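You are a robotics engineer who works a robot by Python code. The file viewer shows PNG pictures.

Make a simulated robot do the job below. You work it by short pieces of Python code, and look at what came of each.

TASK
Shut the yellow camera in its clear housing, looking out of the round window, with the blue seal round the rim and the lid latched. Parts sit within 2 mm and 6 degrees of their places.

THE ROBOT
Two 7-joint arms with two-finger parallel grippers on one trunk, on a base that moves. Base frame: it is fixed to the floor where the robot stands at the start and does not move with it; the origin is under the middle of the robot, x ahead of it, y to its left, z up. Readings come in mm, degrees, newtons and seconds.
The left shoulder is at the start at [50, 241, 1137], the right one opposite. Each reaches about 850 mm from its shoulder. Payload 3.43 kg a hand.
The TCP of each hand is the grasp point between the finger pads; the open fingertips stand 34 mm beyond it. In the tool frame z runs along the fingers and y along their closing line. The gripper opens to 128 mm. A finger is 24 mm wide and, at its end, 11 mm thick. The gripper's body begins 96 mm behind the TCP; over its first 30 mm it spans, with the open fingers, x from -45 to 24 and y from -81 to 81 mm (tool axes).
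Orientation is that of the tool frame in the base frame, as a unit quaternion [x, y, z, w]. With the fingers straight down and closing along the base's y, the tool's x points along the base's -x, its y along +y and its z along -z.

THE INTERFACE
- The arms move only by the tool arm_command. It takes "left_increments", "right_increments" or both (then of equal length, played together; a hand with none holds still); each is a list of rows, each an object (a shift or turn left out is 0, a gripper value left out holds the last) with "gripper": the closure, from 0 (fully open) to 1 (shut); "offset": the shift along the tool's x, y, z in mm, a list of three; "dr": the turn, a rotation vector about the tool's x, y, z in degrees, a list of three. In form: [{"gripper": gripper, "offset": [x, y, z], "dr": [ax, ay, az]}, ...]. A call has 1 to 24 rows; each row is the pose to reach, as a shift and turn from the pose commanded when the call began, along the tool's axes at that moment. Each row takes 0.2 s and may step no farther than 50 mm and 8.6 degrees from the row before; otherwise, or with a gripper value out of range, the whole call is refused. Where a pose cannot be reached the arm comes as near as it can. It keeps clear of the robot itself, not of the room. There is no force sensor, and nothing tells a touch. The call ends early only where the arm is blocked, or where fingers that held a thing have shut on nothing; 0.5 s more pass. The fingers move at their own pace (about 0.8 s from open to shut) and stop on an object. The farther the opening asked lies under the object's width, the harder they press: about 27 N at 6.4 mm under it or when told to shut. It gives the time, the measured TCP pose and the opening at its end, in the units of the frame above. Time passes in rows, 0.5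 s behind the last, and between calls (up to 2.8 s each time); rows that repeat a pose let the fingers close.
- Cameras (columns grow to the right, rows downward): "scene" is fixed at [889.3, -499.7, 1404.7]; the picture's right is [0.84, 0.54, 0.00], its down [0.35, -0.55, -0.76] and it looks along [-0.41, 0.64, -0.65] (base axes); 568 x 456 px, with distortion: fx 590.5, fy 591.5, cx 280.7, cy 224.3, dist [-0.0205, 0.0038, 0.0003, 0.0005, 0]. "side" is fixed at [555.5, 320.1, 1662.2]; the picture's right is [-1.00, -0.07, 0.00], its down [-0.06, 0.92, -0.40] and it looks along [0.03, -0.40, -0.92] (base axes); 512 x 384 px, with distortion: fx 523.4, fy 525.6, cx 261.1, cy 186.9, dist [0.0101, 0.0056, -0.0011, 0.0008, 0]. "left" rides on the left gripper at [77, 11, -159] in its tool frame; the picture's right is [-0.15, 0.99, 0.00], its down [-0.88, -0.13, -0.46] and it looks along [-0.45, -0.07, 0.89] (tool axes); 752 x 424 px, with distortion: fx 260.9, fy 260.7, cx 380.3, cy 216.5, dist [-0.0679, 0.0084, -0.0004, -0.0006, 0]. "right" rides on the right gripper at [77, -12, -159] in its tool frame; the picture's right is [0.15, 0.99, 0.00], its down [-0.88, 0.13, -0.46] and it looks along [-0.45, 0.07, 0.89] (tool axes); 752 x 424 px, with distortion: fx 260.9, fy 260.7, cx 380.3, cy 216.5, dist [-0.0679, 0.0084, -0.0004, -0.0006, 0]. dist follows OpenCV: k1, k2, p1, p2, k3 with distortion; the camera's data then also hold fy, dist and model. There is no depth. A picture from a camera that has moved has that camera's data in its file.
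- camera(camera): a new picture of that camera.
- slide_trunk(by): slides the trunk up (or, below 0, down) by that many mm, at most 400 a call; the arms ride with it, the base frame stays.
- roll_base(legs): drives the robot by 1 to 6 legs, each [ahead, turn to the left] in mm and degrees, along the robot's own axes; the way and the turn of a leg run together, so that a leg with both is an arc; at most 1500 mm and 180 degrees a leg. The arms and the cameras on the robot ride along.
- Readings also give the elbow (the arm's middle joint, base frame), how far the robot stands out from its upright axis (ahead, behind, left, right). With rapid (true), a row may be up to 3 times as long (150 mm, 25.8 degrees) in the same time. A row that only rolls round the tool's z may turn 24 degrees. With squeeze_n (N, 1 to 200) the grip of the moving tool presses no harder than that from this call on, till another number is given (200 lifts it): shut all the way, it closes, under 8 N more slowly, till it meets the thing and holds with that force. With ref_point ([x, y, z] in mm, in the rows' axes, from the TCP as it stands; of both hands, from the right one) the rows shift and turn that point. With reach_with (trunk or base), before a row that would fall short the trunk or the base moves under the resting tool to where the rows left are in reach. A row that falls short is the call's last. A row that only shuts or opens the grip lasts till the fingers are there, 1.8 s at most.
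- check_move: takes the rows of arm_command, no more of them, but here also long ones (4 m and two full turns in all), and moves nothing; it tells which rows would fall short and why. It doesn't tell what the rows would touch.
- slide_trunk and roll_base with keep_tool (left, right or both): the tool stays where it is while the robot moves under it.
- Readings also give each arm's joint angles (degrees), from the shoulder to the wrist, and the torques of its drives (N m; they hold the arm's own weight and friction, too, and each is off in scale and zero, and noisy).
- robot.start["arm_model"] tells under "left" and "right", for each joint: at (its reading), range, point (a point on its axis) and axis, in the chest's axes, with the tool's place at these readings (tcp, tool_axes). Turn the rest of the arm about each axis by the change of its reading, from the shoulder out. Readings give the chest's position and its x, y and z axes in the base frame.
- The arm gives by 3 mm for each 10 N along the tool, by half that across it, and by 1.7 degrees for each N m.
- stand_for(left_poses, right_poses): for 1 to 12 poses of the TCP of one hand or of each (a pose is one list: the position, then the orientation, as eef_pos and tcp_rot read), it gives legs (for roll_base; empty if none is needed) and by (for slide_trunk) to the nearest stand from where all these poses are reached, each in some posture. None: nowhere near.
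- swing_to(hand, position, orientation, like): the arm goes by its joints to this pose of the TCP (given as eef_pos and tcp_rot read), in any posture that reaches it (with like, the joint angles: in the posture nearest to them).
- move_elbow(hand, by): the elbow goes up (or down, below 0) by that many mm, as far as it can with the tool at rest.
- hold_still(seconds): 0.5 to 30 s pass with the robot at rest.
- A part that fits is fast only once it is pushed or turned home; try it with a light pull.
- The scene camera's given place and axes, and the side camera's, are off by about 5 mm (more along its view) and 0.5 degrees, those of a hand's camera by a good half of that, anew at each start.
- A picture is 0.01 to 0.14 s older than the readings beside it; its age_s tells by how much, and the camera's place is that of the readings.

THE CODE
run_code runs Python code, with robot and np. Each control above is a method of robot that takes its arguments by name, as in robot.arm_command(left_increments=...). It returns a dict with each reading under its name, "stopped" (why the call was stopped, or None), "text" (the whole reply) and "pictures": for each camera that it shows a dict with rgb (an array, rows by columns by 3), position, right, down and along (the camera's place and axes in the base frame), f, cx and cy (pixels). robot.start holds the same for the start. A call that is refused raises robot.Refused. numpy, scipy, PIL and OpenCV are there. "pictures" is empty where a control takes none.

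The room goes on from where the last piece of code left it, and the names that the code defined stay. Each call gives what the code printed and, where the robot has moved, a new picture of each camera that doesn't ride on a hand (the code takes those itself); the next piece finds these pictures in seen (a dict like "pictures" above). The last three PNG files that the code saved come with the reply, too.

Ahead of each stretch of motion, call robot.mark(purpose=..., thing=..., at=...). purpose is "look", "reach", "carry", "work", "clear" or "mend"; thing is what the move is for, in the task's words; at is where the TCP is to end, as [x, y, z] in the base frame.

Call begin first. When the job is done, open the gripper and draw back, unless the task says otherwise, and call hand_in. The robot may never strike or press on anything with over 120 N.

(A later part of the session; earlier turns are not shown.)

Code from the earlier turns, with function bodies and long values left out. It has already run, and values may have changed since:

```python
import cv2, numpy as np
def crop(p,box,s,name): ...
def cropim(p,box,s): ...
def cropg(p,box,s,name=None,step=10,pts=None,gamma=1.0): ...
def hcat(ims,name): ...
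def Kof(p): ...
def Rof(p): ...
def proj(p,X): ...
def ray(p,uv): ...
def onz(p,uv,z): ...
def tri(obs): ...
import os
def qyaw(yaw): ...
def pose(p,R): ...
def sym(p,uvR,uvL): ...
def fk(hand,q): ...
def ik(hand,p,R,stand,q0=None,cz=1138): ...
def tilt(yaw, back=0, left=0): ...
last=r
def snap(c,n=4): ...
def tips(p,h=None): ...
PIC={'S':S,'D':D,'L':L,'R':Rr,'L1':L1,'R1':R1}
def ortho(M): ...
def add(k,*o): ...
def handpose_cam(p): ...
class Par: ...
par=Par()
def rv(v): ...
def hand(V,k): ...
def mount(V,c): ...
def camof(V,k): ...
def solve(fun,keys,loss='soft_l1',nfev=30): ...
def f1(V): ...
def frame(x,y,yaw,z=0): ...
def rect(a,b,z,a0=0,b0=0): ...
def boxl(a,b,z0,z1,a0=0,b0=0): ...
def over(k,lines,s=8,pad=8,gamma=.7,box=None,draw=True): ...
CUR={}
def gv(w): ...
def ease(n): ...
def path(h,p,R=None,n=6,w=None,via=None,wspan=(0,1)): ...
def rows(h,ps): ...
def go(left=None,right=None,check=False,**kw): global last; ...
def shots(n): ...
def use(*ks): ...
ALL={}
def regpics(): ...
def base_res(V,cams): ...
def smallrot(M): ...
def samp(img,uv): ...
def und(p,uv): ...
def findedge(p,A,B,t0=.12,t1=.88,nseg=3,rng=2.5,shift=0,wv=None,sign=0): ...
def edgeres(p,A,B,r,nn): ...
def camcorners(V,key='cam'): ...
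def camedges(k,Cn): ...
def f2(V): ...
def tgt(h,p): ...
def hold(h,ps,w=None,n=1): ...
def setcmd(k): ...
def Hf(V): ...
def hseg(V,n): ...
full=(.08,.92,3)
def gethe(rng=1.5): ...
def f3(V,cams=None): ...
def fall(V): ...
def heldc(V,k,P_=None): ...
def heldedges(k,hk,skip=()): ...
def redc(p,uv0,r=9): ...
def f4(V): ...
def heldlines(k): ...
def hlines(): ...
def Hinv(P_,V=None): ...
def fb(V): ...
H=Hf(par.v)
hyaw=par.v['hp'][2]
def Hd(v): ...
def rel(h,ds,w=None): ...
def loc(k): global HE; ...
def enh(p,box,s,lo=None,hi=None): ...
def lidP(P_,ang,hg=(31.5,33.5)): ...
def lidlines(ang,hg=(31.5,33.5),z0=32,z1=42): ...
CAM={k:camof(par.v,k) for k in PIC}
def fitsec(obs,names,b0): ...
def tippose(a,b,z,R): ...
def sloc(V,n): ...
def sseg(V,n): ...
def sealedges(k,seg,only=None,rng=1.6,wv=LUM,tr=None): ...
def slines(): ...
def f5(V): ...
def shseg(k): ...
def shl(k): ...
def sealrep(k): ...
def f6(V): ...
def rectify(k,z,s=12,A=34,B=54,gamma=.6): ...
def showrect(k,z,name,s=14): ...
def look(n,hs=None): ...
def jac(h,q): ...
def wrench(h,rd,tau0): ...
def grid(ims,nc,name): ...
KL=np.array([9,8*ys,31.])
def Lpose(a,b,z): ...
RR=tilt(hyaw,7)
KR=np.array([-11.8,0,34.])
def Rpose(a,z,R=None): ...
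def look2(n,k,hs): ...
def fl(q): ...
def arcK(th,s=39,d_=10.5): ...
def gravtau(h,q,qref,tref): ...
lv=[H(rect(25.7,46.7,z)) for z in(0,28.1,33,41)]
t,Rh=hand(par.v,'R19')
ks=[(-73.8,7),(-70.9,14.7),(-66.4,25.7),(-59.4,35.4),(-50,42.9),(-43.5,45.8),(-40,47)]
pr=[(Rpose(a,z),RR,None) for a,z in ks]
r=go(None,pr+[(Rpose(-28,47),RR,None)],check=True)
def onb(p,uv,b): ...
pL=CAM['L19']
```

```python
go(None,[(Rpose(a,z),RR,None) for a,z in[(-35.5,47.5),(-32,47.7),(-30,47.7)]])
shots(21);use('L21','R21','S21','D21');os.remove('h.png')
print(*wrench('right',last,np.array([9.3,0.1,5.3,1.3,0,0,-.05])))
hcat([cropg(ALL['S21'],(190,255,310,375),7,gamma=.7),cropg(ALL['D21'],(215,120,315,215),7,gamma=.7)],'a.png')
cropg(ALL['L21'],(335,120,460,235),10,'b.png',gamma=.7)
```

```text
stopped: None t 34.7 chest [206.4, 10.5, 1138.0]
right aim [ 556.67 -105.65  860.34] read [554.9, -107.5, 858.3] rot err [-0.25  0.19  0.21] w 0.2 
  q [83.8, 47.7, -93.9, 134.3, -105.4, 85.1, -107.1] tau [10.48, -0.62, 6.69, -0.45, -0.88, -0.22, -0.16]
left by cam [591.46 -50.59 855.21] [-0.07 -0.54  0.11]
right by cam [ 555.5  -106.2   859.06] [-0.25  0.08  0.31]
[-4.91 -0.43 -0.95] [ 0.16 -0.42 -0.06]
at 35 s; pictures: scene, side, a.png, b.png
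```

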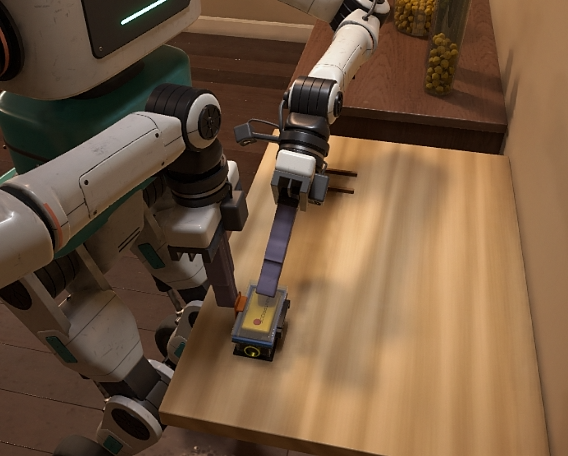

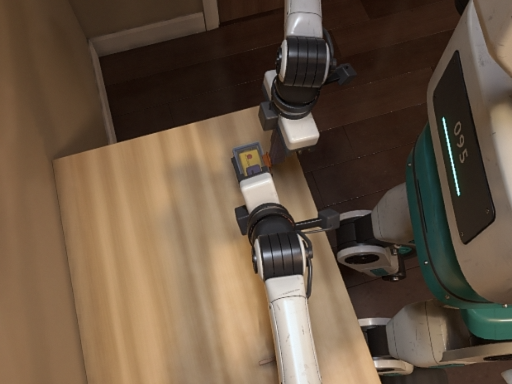

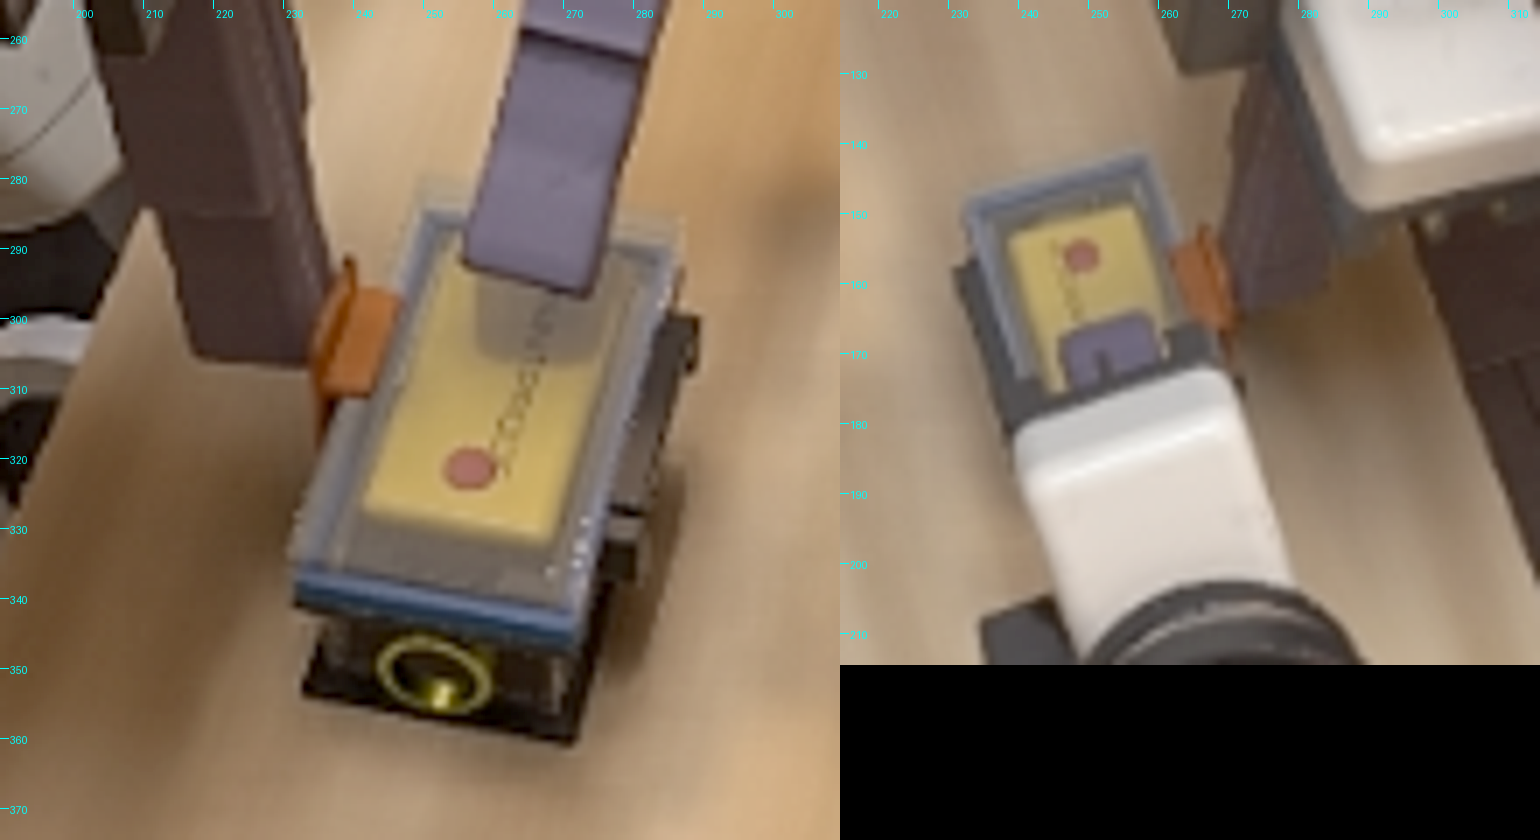

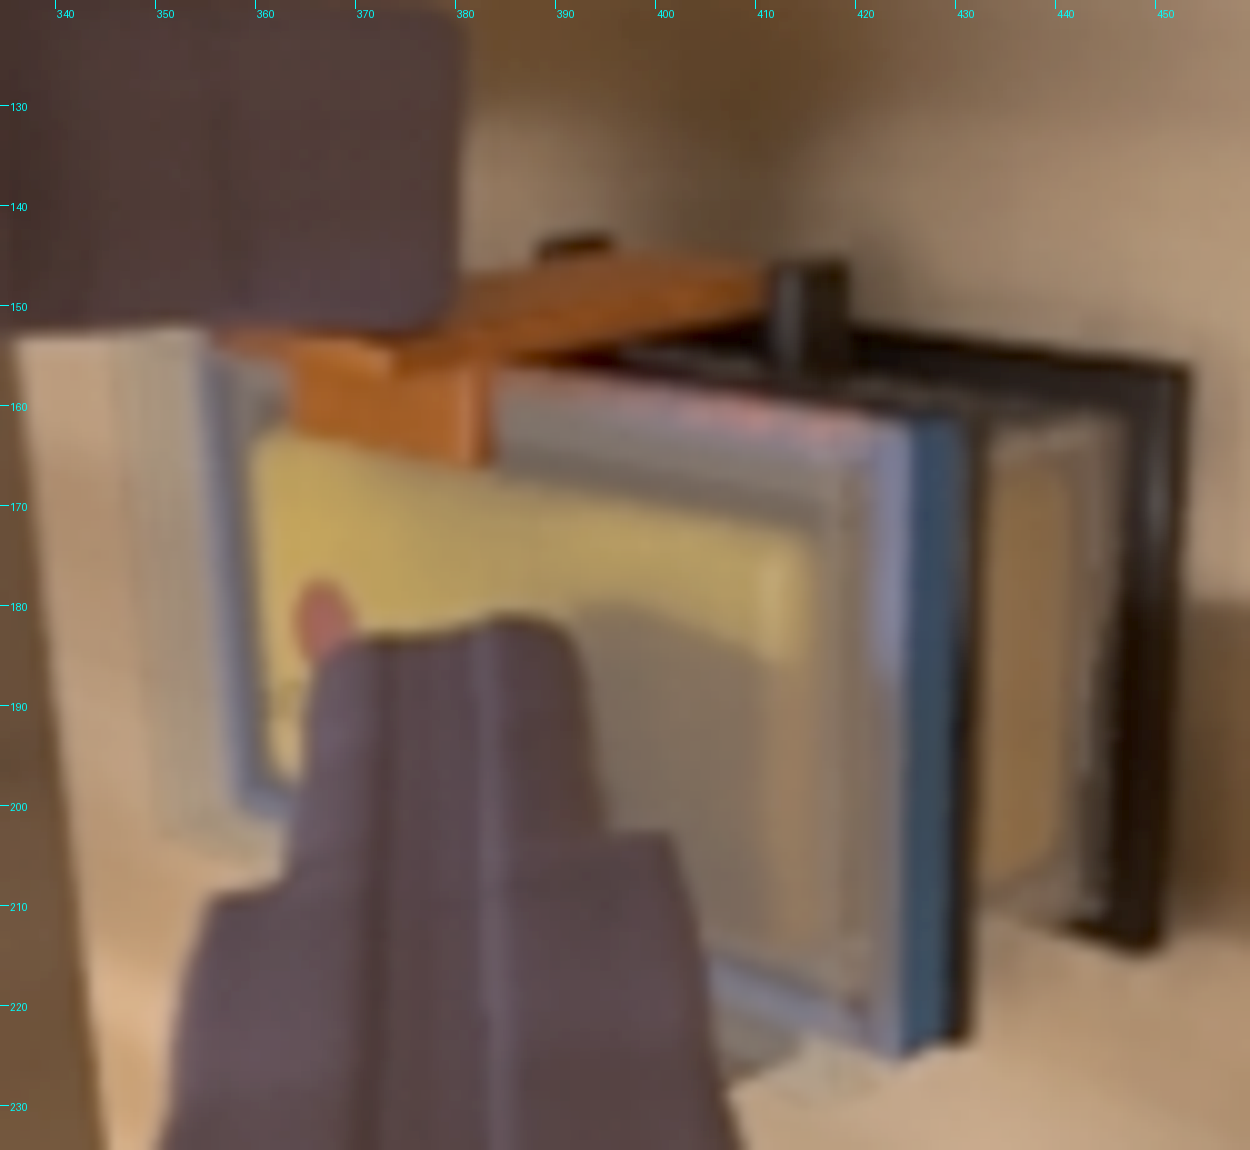

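```python
look2(21,'L21',[('bk',*full),('fk',*full),('bl',.7,.97,2),('bh',.85,.97,1)])
pL=camof(par.v,'L21')
print('hook tip under',onb(pL,(383.7,166.3),12.4),'root under',onb(pL,(384,156),12.4),'tip inner',onb(pL,(374,156.8),12.4),'root inner',onb(pL,(411,150),12.4))
def latchang(k,ref):
    p=dict(camof(par.v,ref));p['rgb']=ALL[k]['rgb']
    e=findedge(p,H([-29.4,12.4,16]),H([-29,12.4,38]),0,1,4,rng=2.5,wv=[1,0,0]);q=np.array([onb(p,u,12.4) for u in e]);print(q[:,[0,2]].tolist())
    print('lean toward lid, deg',np.degrees(np.arctan(np.polyfit(q[:,2],q[:,0],1)[0])))
latchang('L21','L21')
print(onb(CAM['S19'],(240.3,291),12.4),onb(CAM['S19'],(247.3,296.5),12.4))
```

```text
rms 0.9840788129093813 491
rms 0.9637528015078197 499
L21 tcp in housing [ 5.12 40.43 72.66] [-49.38 -10.61   3.45] true-cmd [2.44 0.59 2.13]
bk [-0.38 -0.35 -0.21]; fk [0.23 0.29 0.32]; bl [0.24 0.22]; bh [-0.19]
hook tip under [-20.43  12.4   44.76] root under [-28.45  12.4   44.01] tip inner [-29.22  12.4   53.95] root inner [-29.39  12.4   13.81]
[[-28.770411209953792, 18.60030214862803], [-28.857542531108123, 24.15427379807585], [-28.856016457218658, 29.68253980230881], [-28.772122277588423, 35.18971655190256]]
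lean toward lid, deg -0.004487893596705642
[-29.31  12.4   54.22] [-20.25  12.4   45.91]
at 35 s; pictures: none, as the robot has not moved
```

```python
go(None,[(Rpose(-28.2,47.7),RR,None)])
shots(22);use('L22');os.remove('h.png')
print(*wrench('right',last,np.array([9.3,0.1,5.3,1.3,0,0,-.05])))
latchang('L22','L21')
hcat([cropg(ALL['L%d'%n],(345,135,435,185),9,gamma=.7) for n in(21,22)],'a.png')
```

```text
stopped: None t 35.3 chest [206.4, 10.4, 1138.0]
right aim [ 558.35 -105.03  860.34] read [555.8, -106.0, 858.9] rot err [-0.29  0.43  0.08] w 0.2 
  q [83.9, 47.4, -93.7, 133.9, -104.9, 85.2, -107.3] tau [11.45, -0.73, 7.52, -0.91, -1.51, -0.54, -0.08]
left by cam [591.9  -50.49 855.35] [-0.08 -0.62  0.17]
right by cam [ 555.69 -105.26  860.34] [-0.38  0.43  0.32]
[-7.12 -0.85 -1.5 ] [ 0.15 -0.33 -0.01]
[[-29.075567899537333, 18.680655782493403], [-29.04617202132348, 24.201683466727303], [-28.994860519966693, 29.71577491830942], [-28.77374856814633, 35.190086403631994]]
lean toward lid, deg 0.9948962789377347
at 35 s; pictures: scene, side, a.png
```

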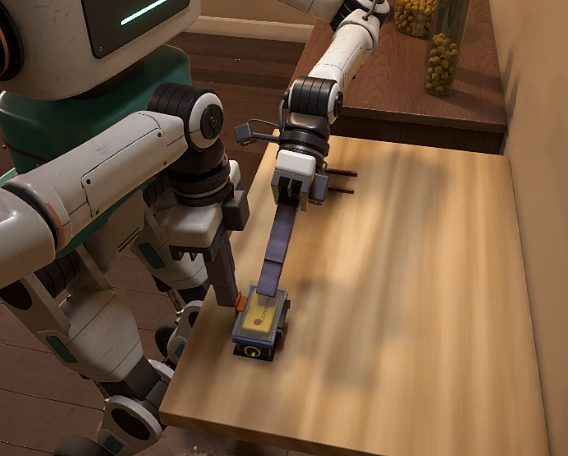

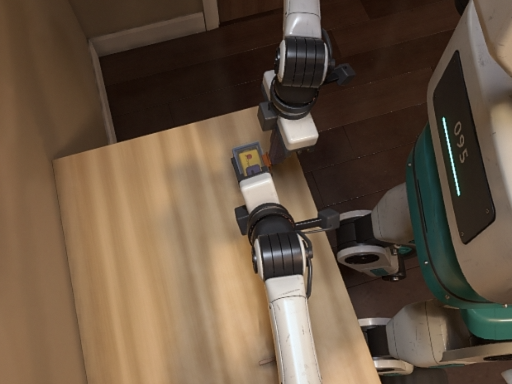

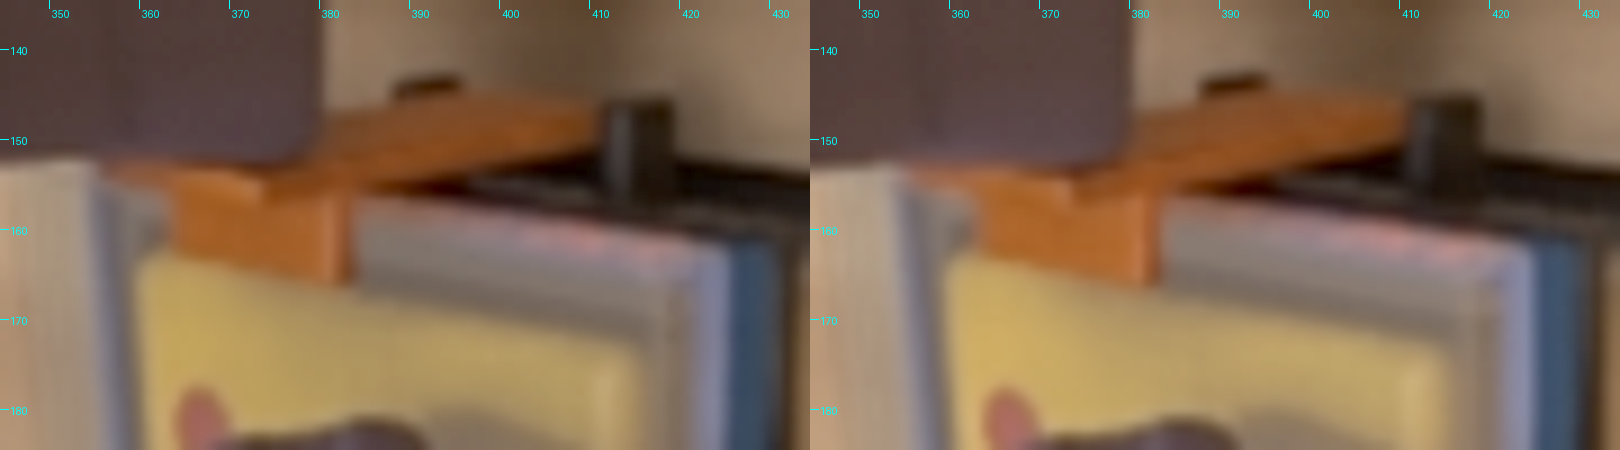

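```python
p0=CUR['right'][0];pe=H([-55,-110,190])
pr=path('right',pe,qyaw(hyaw),7,128,via=[p0+Hd([-35,0,5])],wspan=(.2,.7))
r=go(None,pr,check=True)
if 'every row' in r['text']:
    robot.mark(purpose='clear',thing='latch of the lid',at=[float(v) for v in pe.round(0)])
    go(None,pr)
    shots(23);os.remove('h.png');latchang('L23','L21')
    hcat([cropg(ALL['L23'],(335,130,460,235),8,gamma=.7),cropg(ALL['S23'],(215,265,305,370),8,gamma=.7)],'a.png')
```

```text
every row is in reach
stopped: None t 37.3 chest [206.7, 10.5, 1138.0]
right aim [ 587.   -212.18  970.33] read [586.5, -212.7, 970.7] rot err [ 0.02 -0.11  0.29] w 127.8 
  q [95.8, 65.1, -82.2, 126.1, -80.3, 98.9, -132.7] tau [8.54, -1.54, 5.55, -0.58, -0.01, -0.01, -0.02]
left by cam [590.42 -50.84 855.49] [-0.27 -0.57  0.06]
right by cam [ 587.16 -211.71  971.29] [ 0.2  -0.22  0.34]
[[-28.66947893764538, 18.57372198023566], [-28.70869147280007, 24.116858955861233], [-28.730433315120862, 29.65247724845659], [-28.67422035675788, 35.167451233685796]]
lean toward lid, deg -0.037519211875348554
at 37 s; pictures: scene, side, a.png
```

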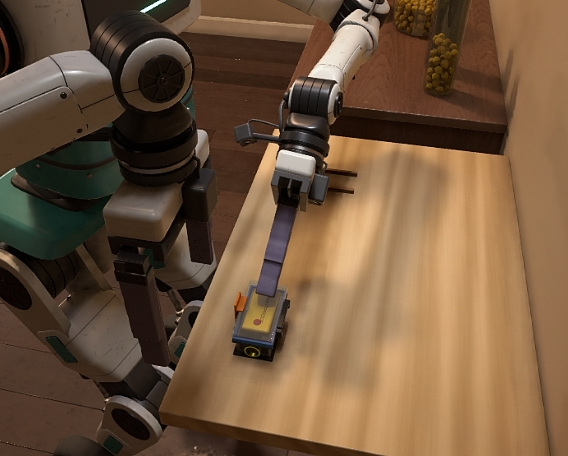

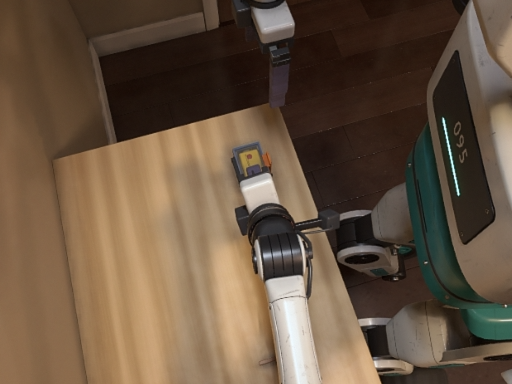

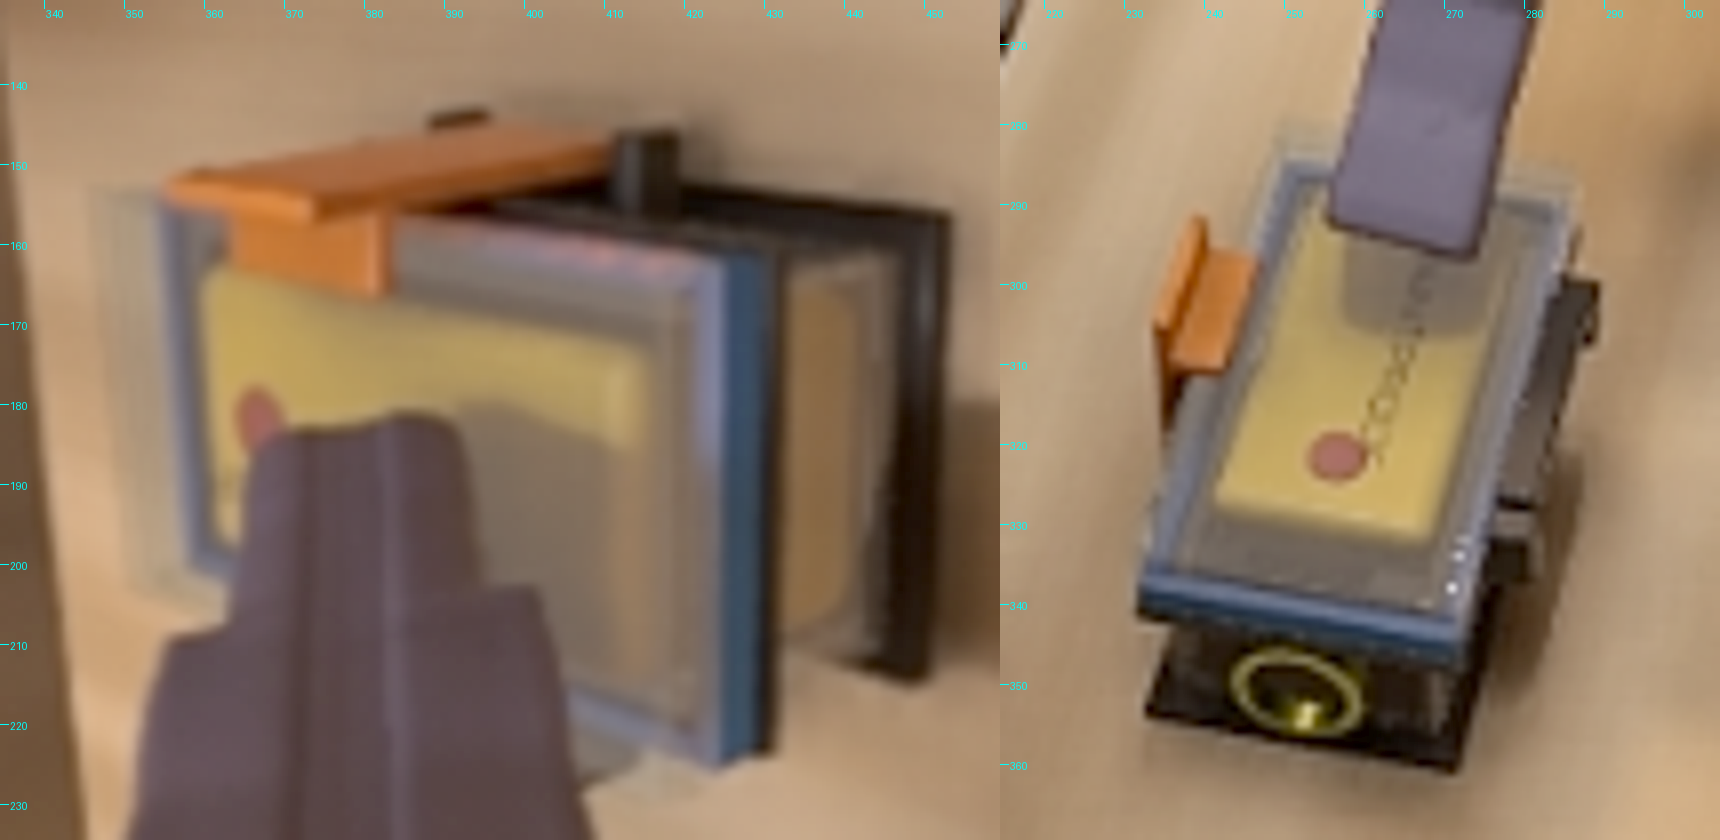

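```python
p0=CUR['left'][0];pe=H([10,150,185])
pl=path('left',pe,tilt(hyaw,-4,25),7,128,via=[p0+Hd([3,5,45])],wspan=(.3,.75))
r=go(pl,check=True)
if 'every row' in r['text']:
    robot.mark(purpose='clear',thing='lid',at=[float(v) for v in pe.round(0)])
    go(pl)
    shots(24)
    hcat([cropg(ALL['S23'],(222,270,297,370),8,gamma=.8),cropg(ALL['S24'],(222,270,297,370),8,gamma=.8),cropg(ALL['D24'],(220,130,290,210),8,gamma=.7)],'a.png')
    use('L24','R24')
    hcat([over('L24',lv,8,pad=10,draw=False),over('R24',lv,8,pad=10,draw=False)],'b.png')
```

```text
every row is in reach
stopped: None t 39.2 chest [205.7, 11.6, 1137.1]
left aim [557.64  54.21 965.33] read [557.1, 55.8, 965.7] rot err [-0.09 -0.24 -0.25] w 127.9 
  q [88.2, 35.3, -79.6, 123.7, -88.1, 73.2, -76.3] tau [7.21, -0.06, 4.51, 0.03, 0.05, -0.3, -0.07]
left by cam [558.46  55.48 965.34] [-0.08 -0.31 -0.08]
right by cam [ 587.15 -211.71  970.97] [ 0.17 -0.22  0.34]
at 39 s; pictures: scene, side, h.png, a.png, b.png
```

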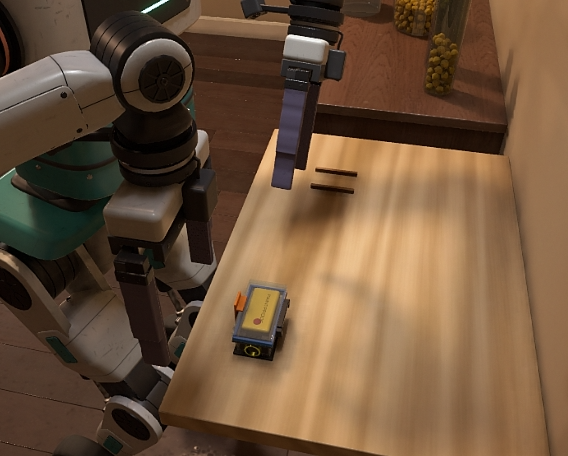

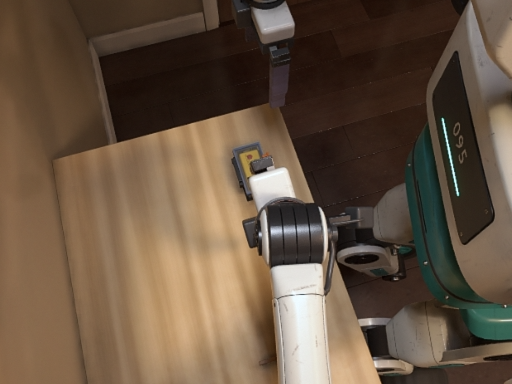

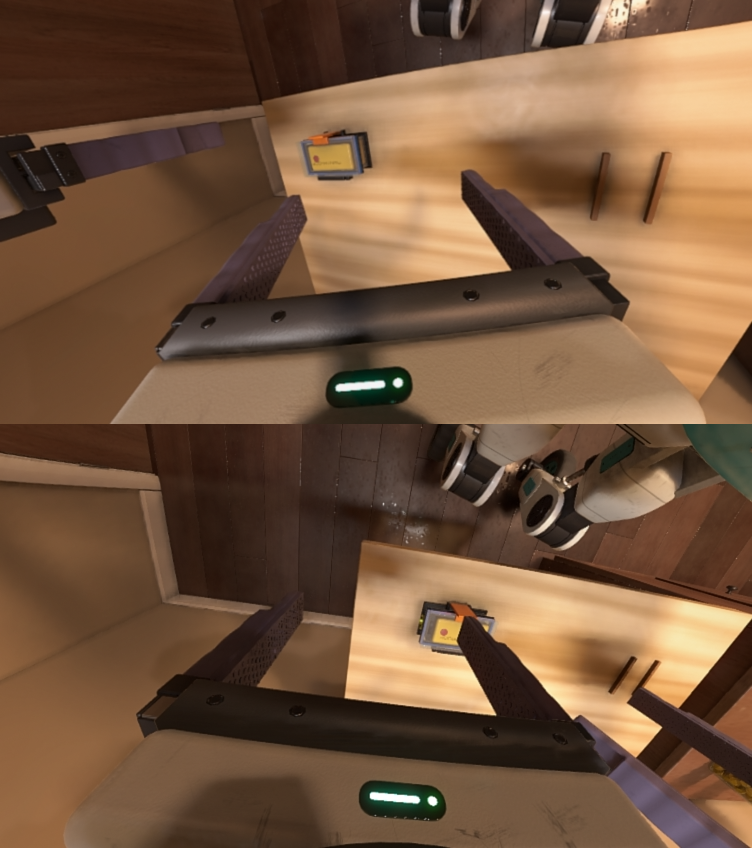

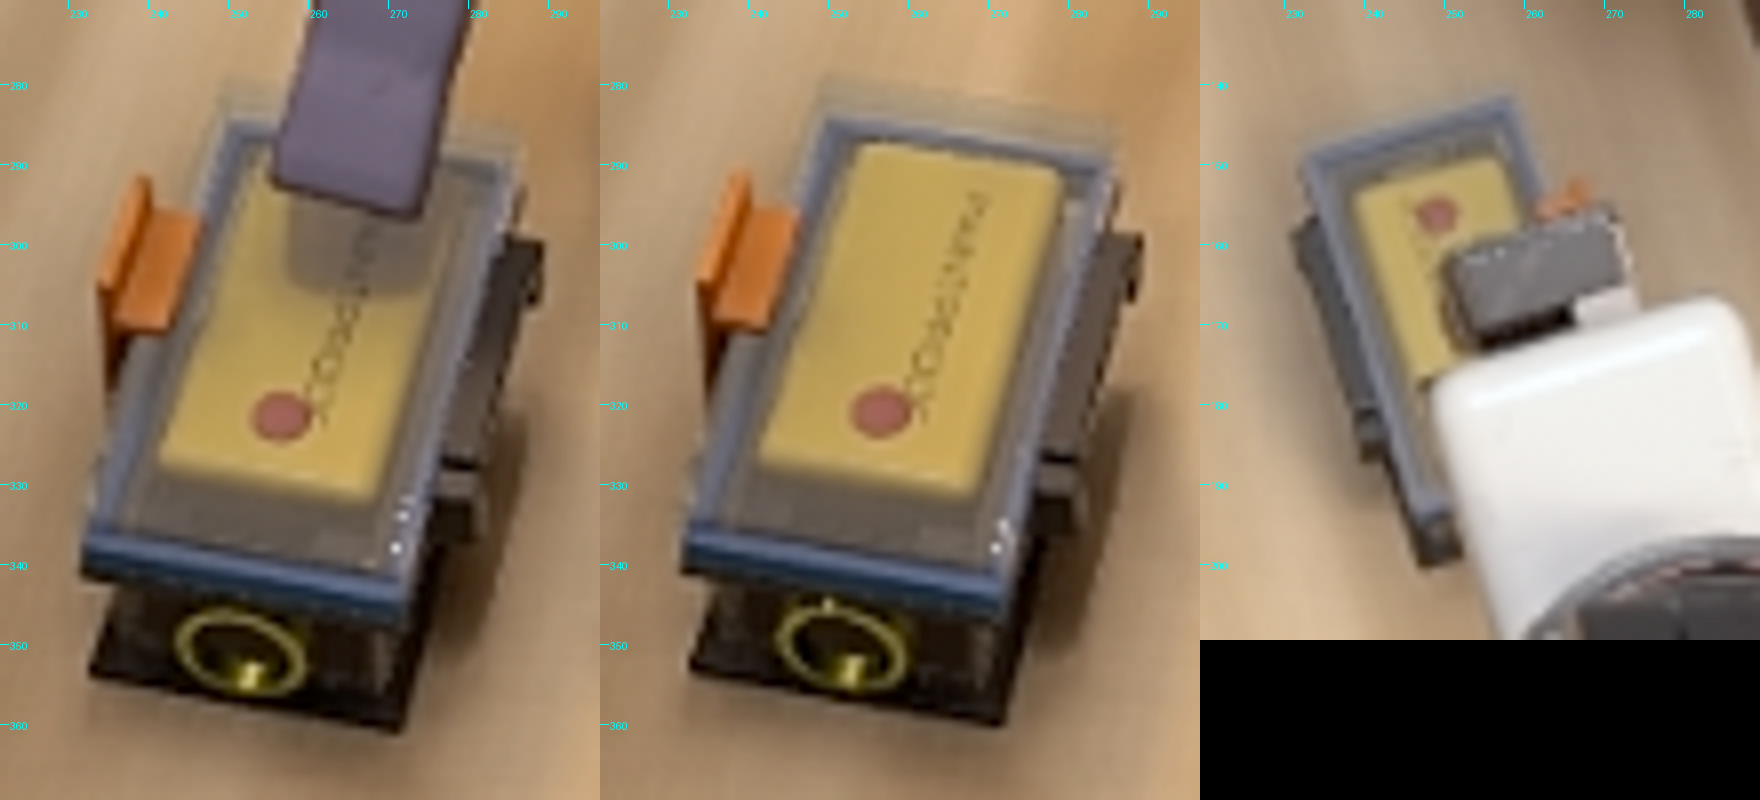

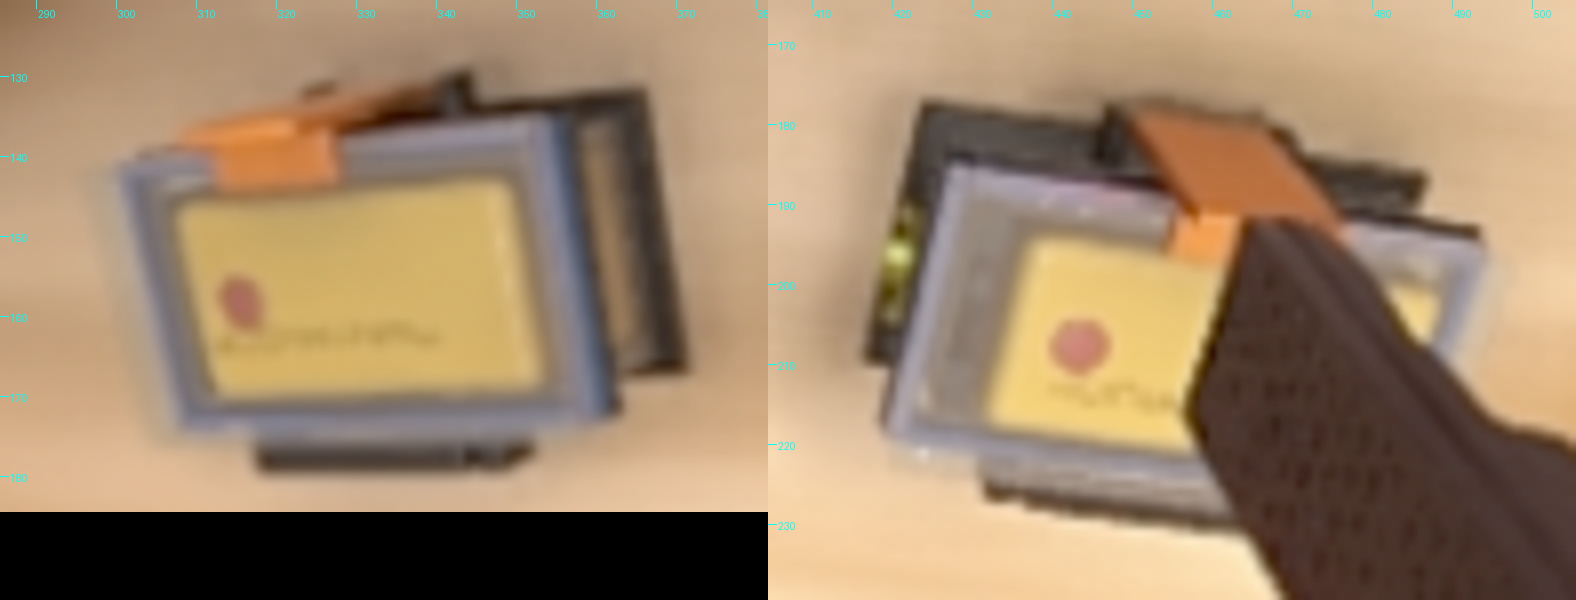

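Request:
hand_in()

```text
Handed in.
```

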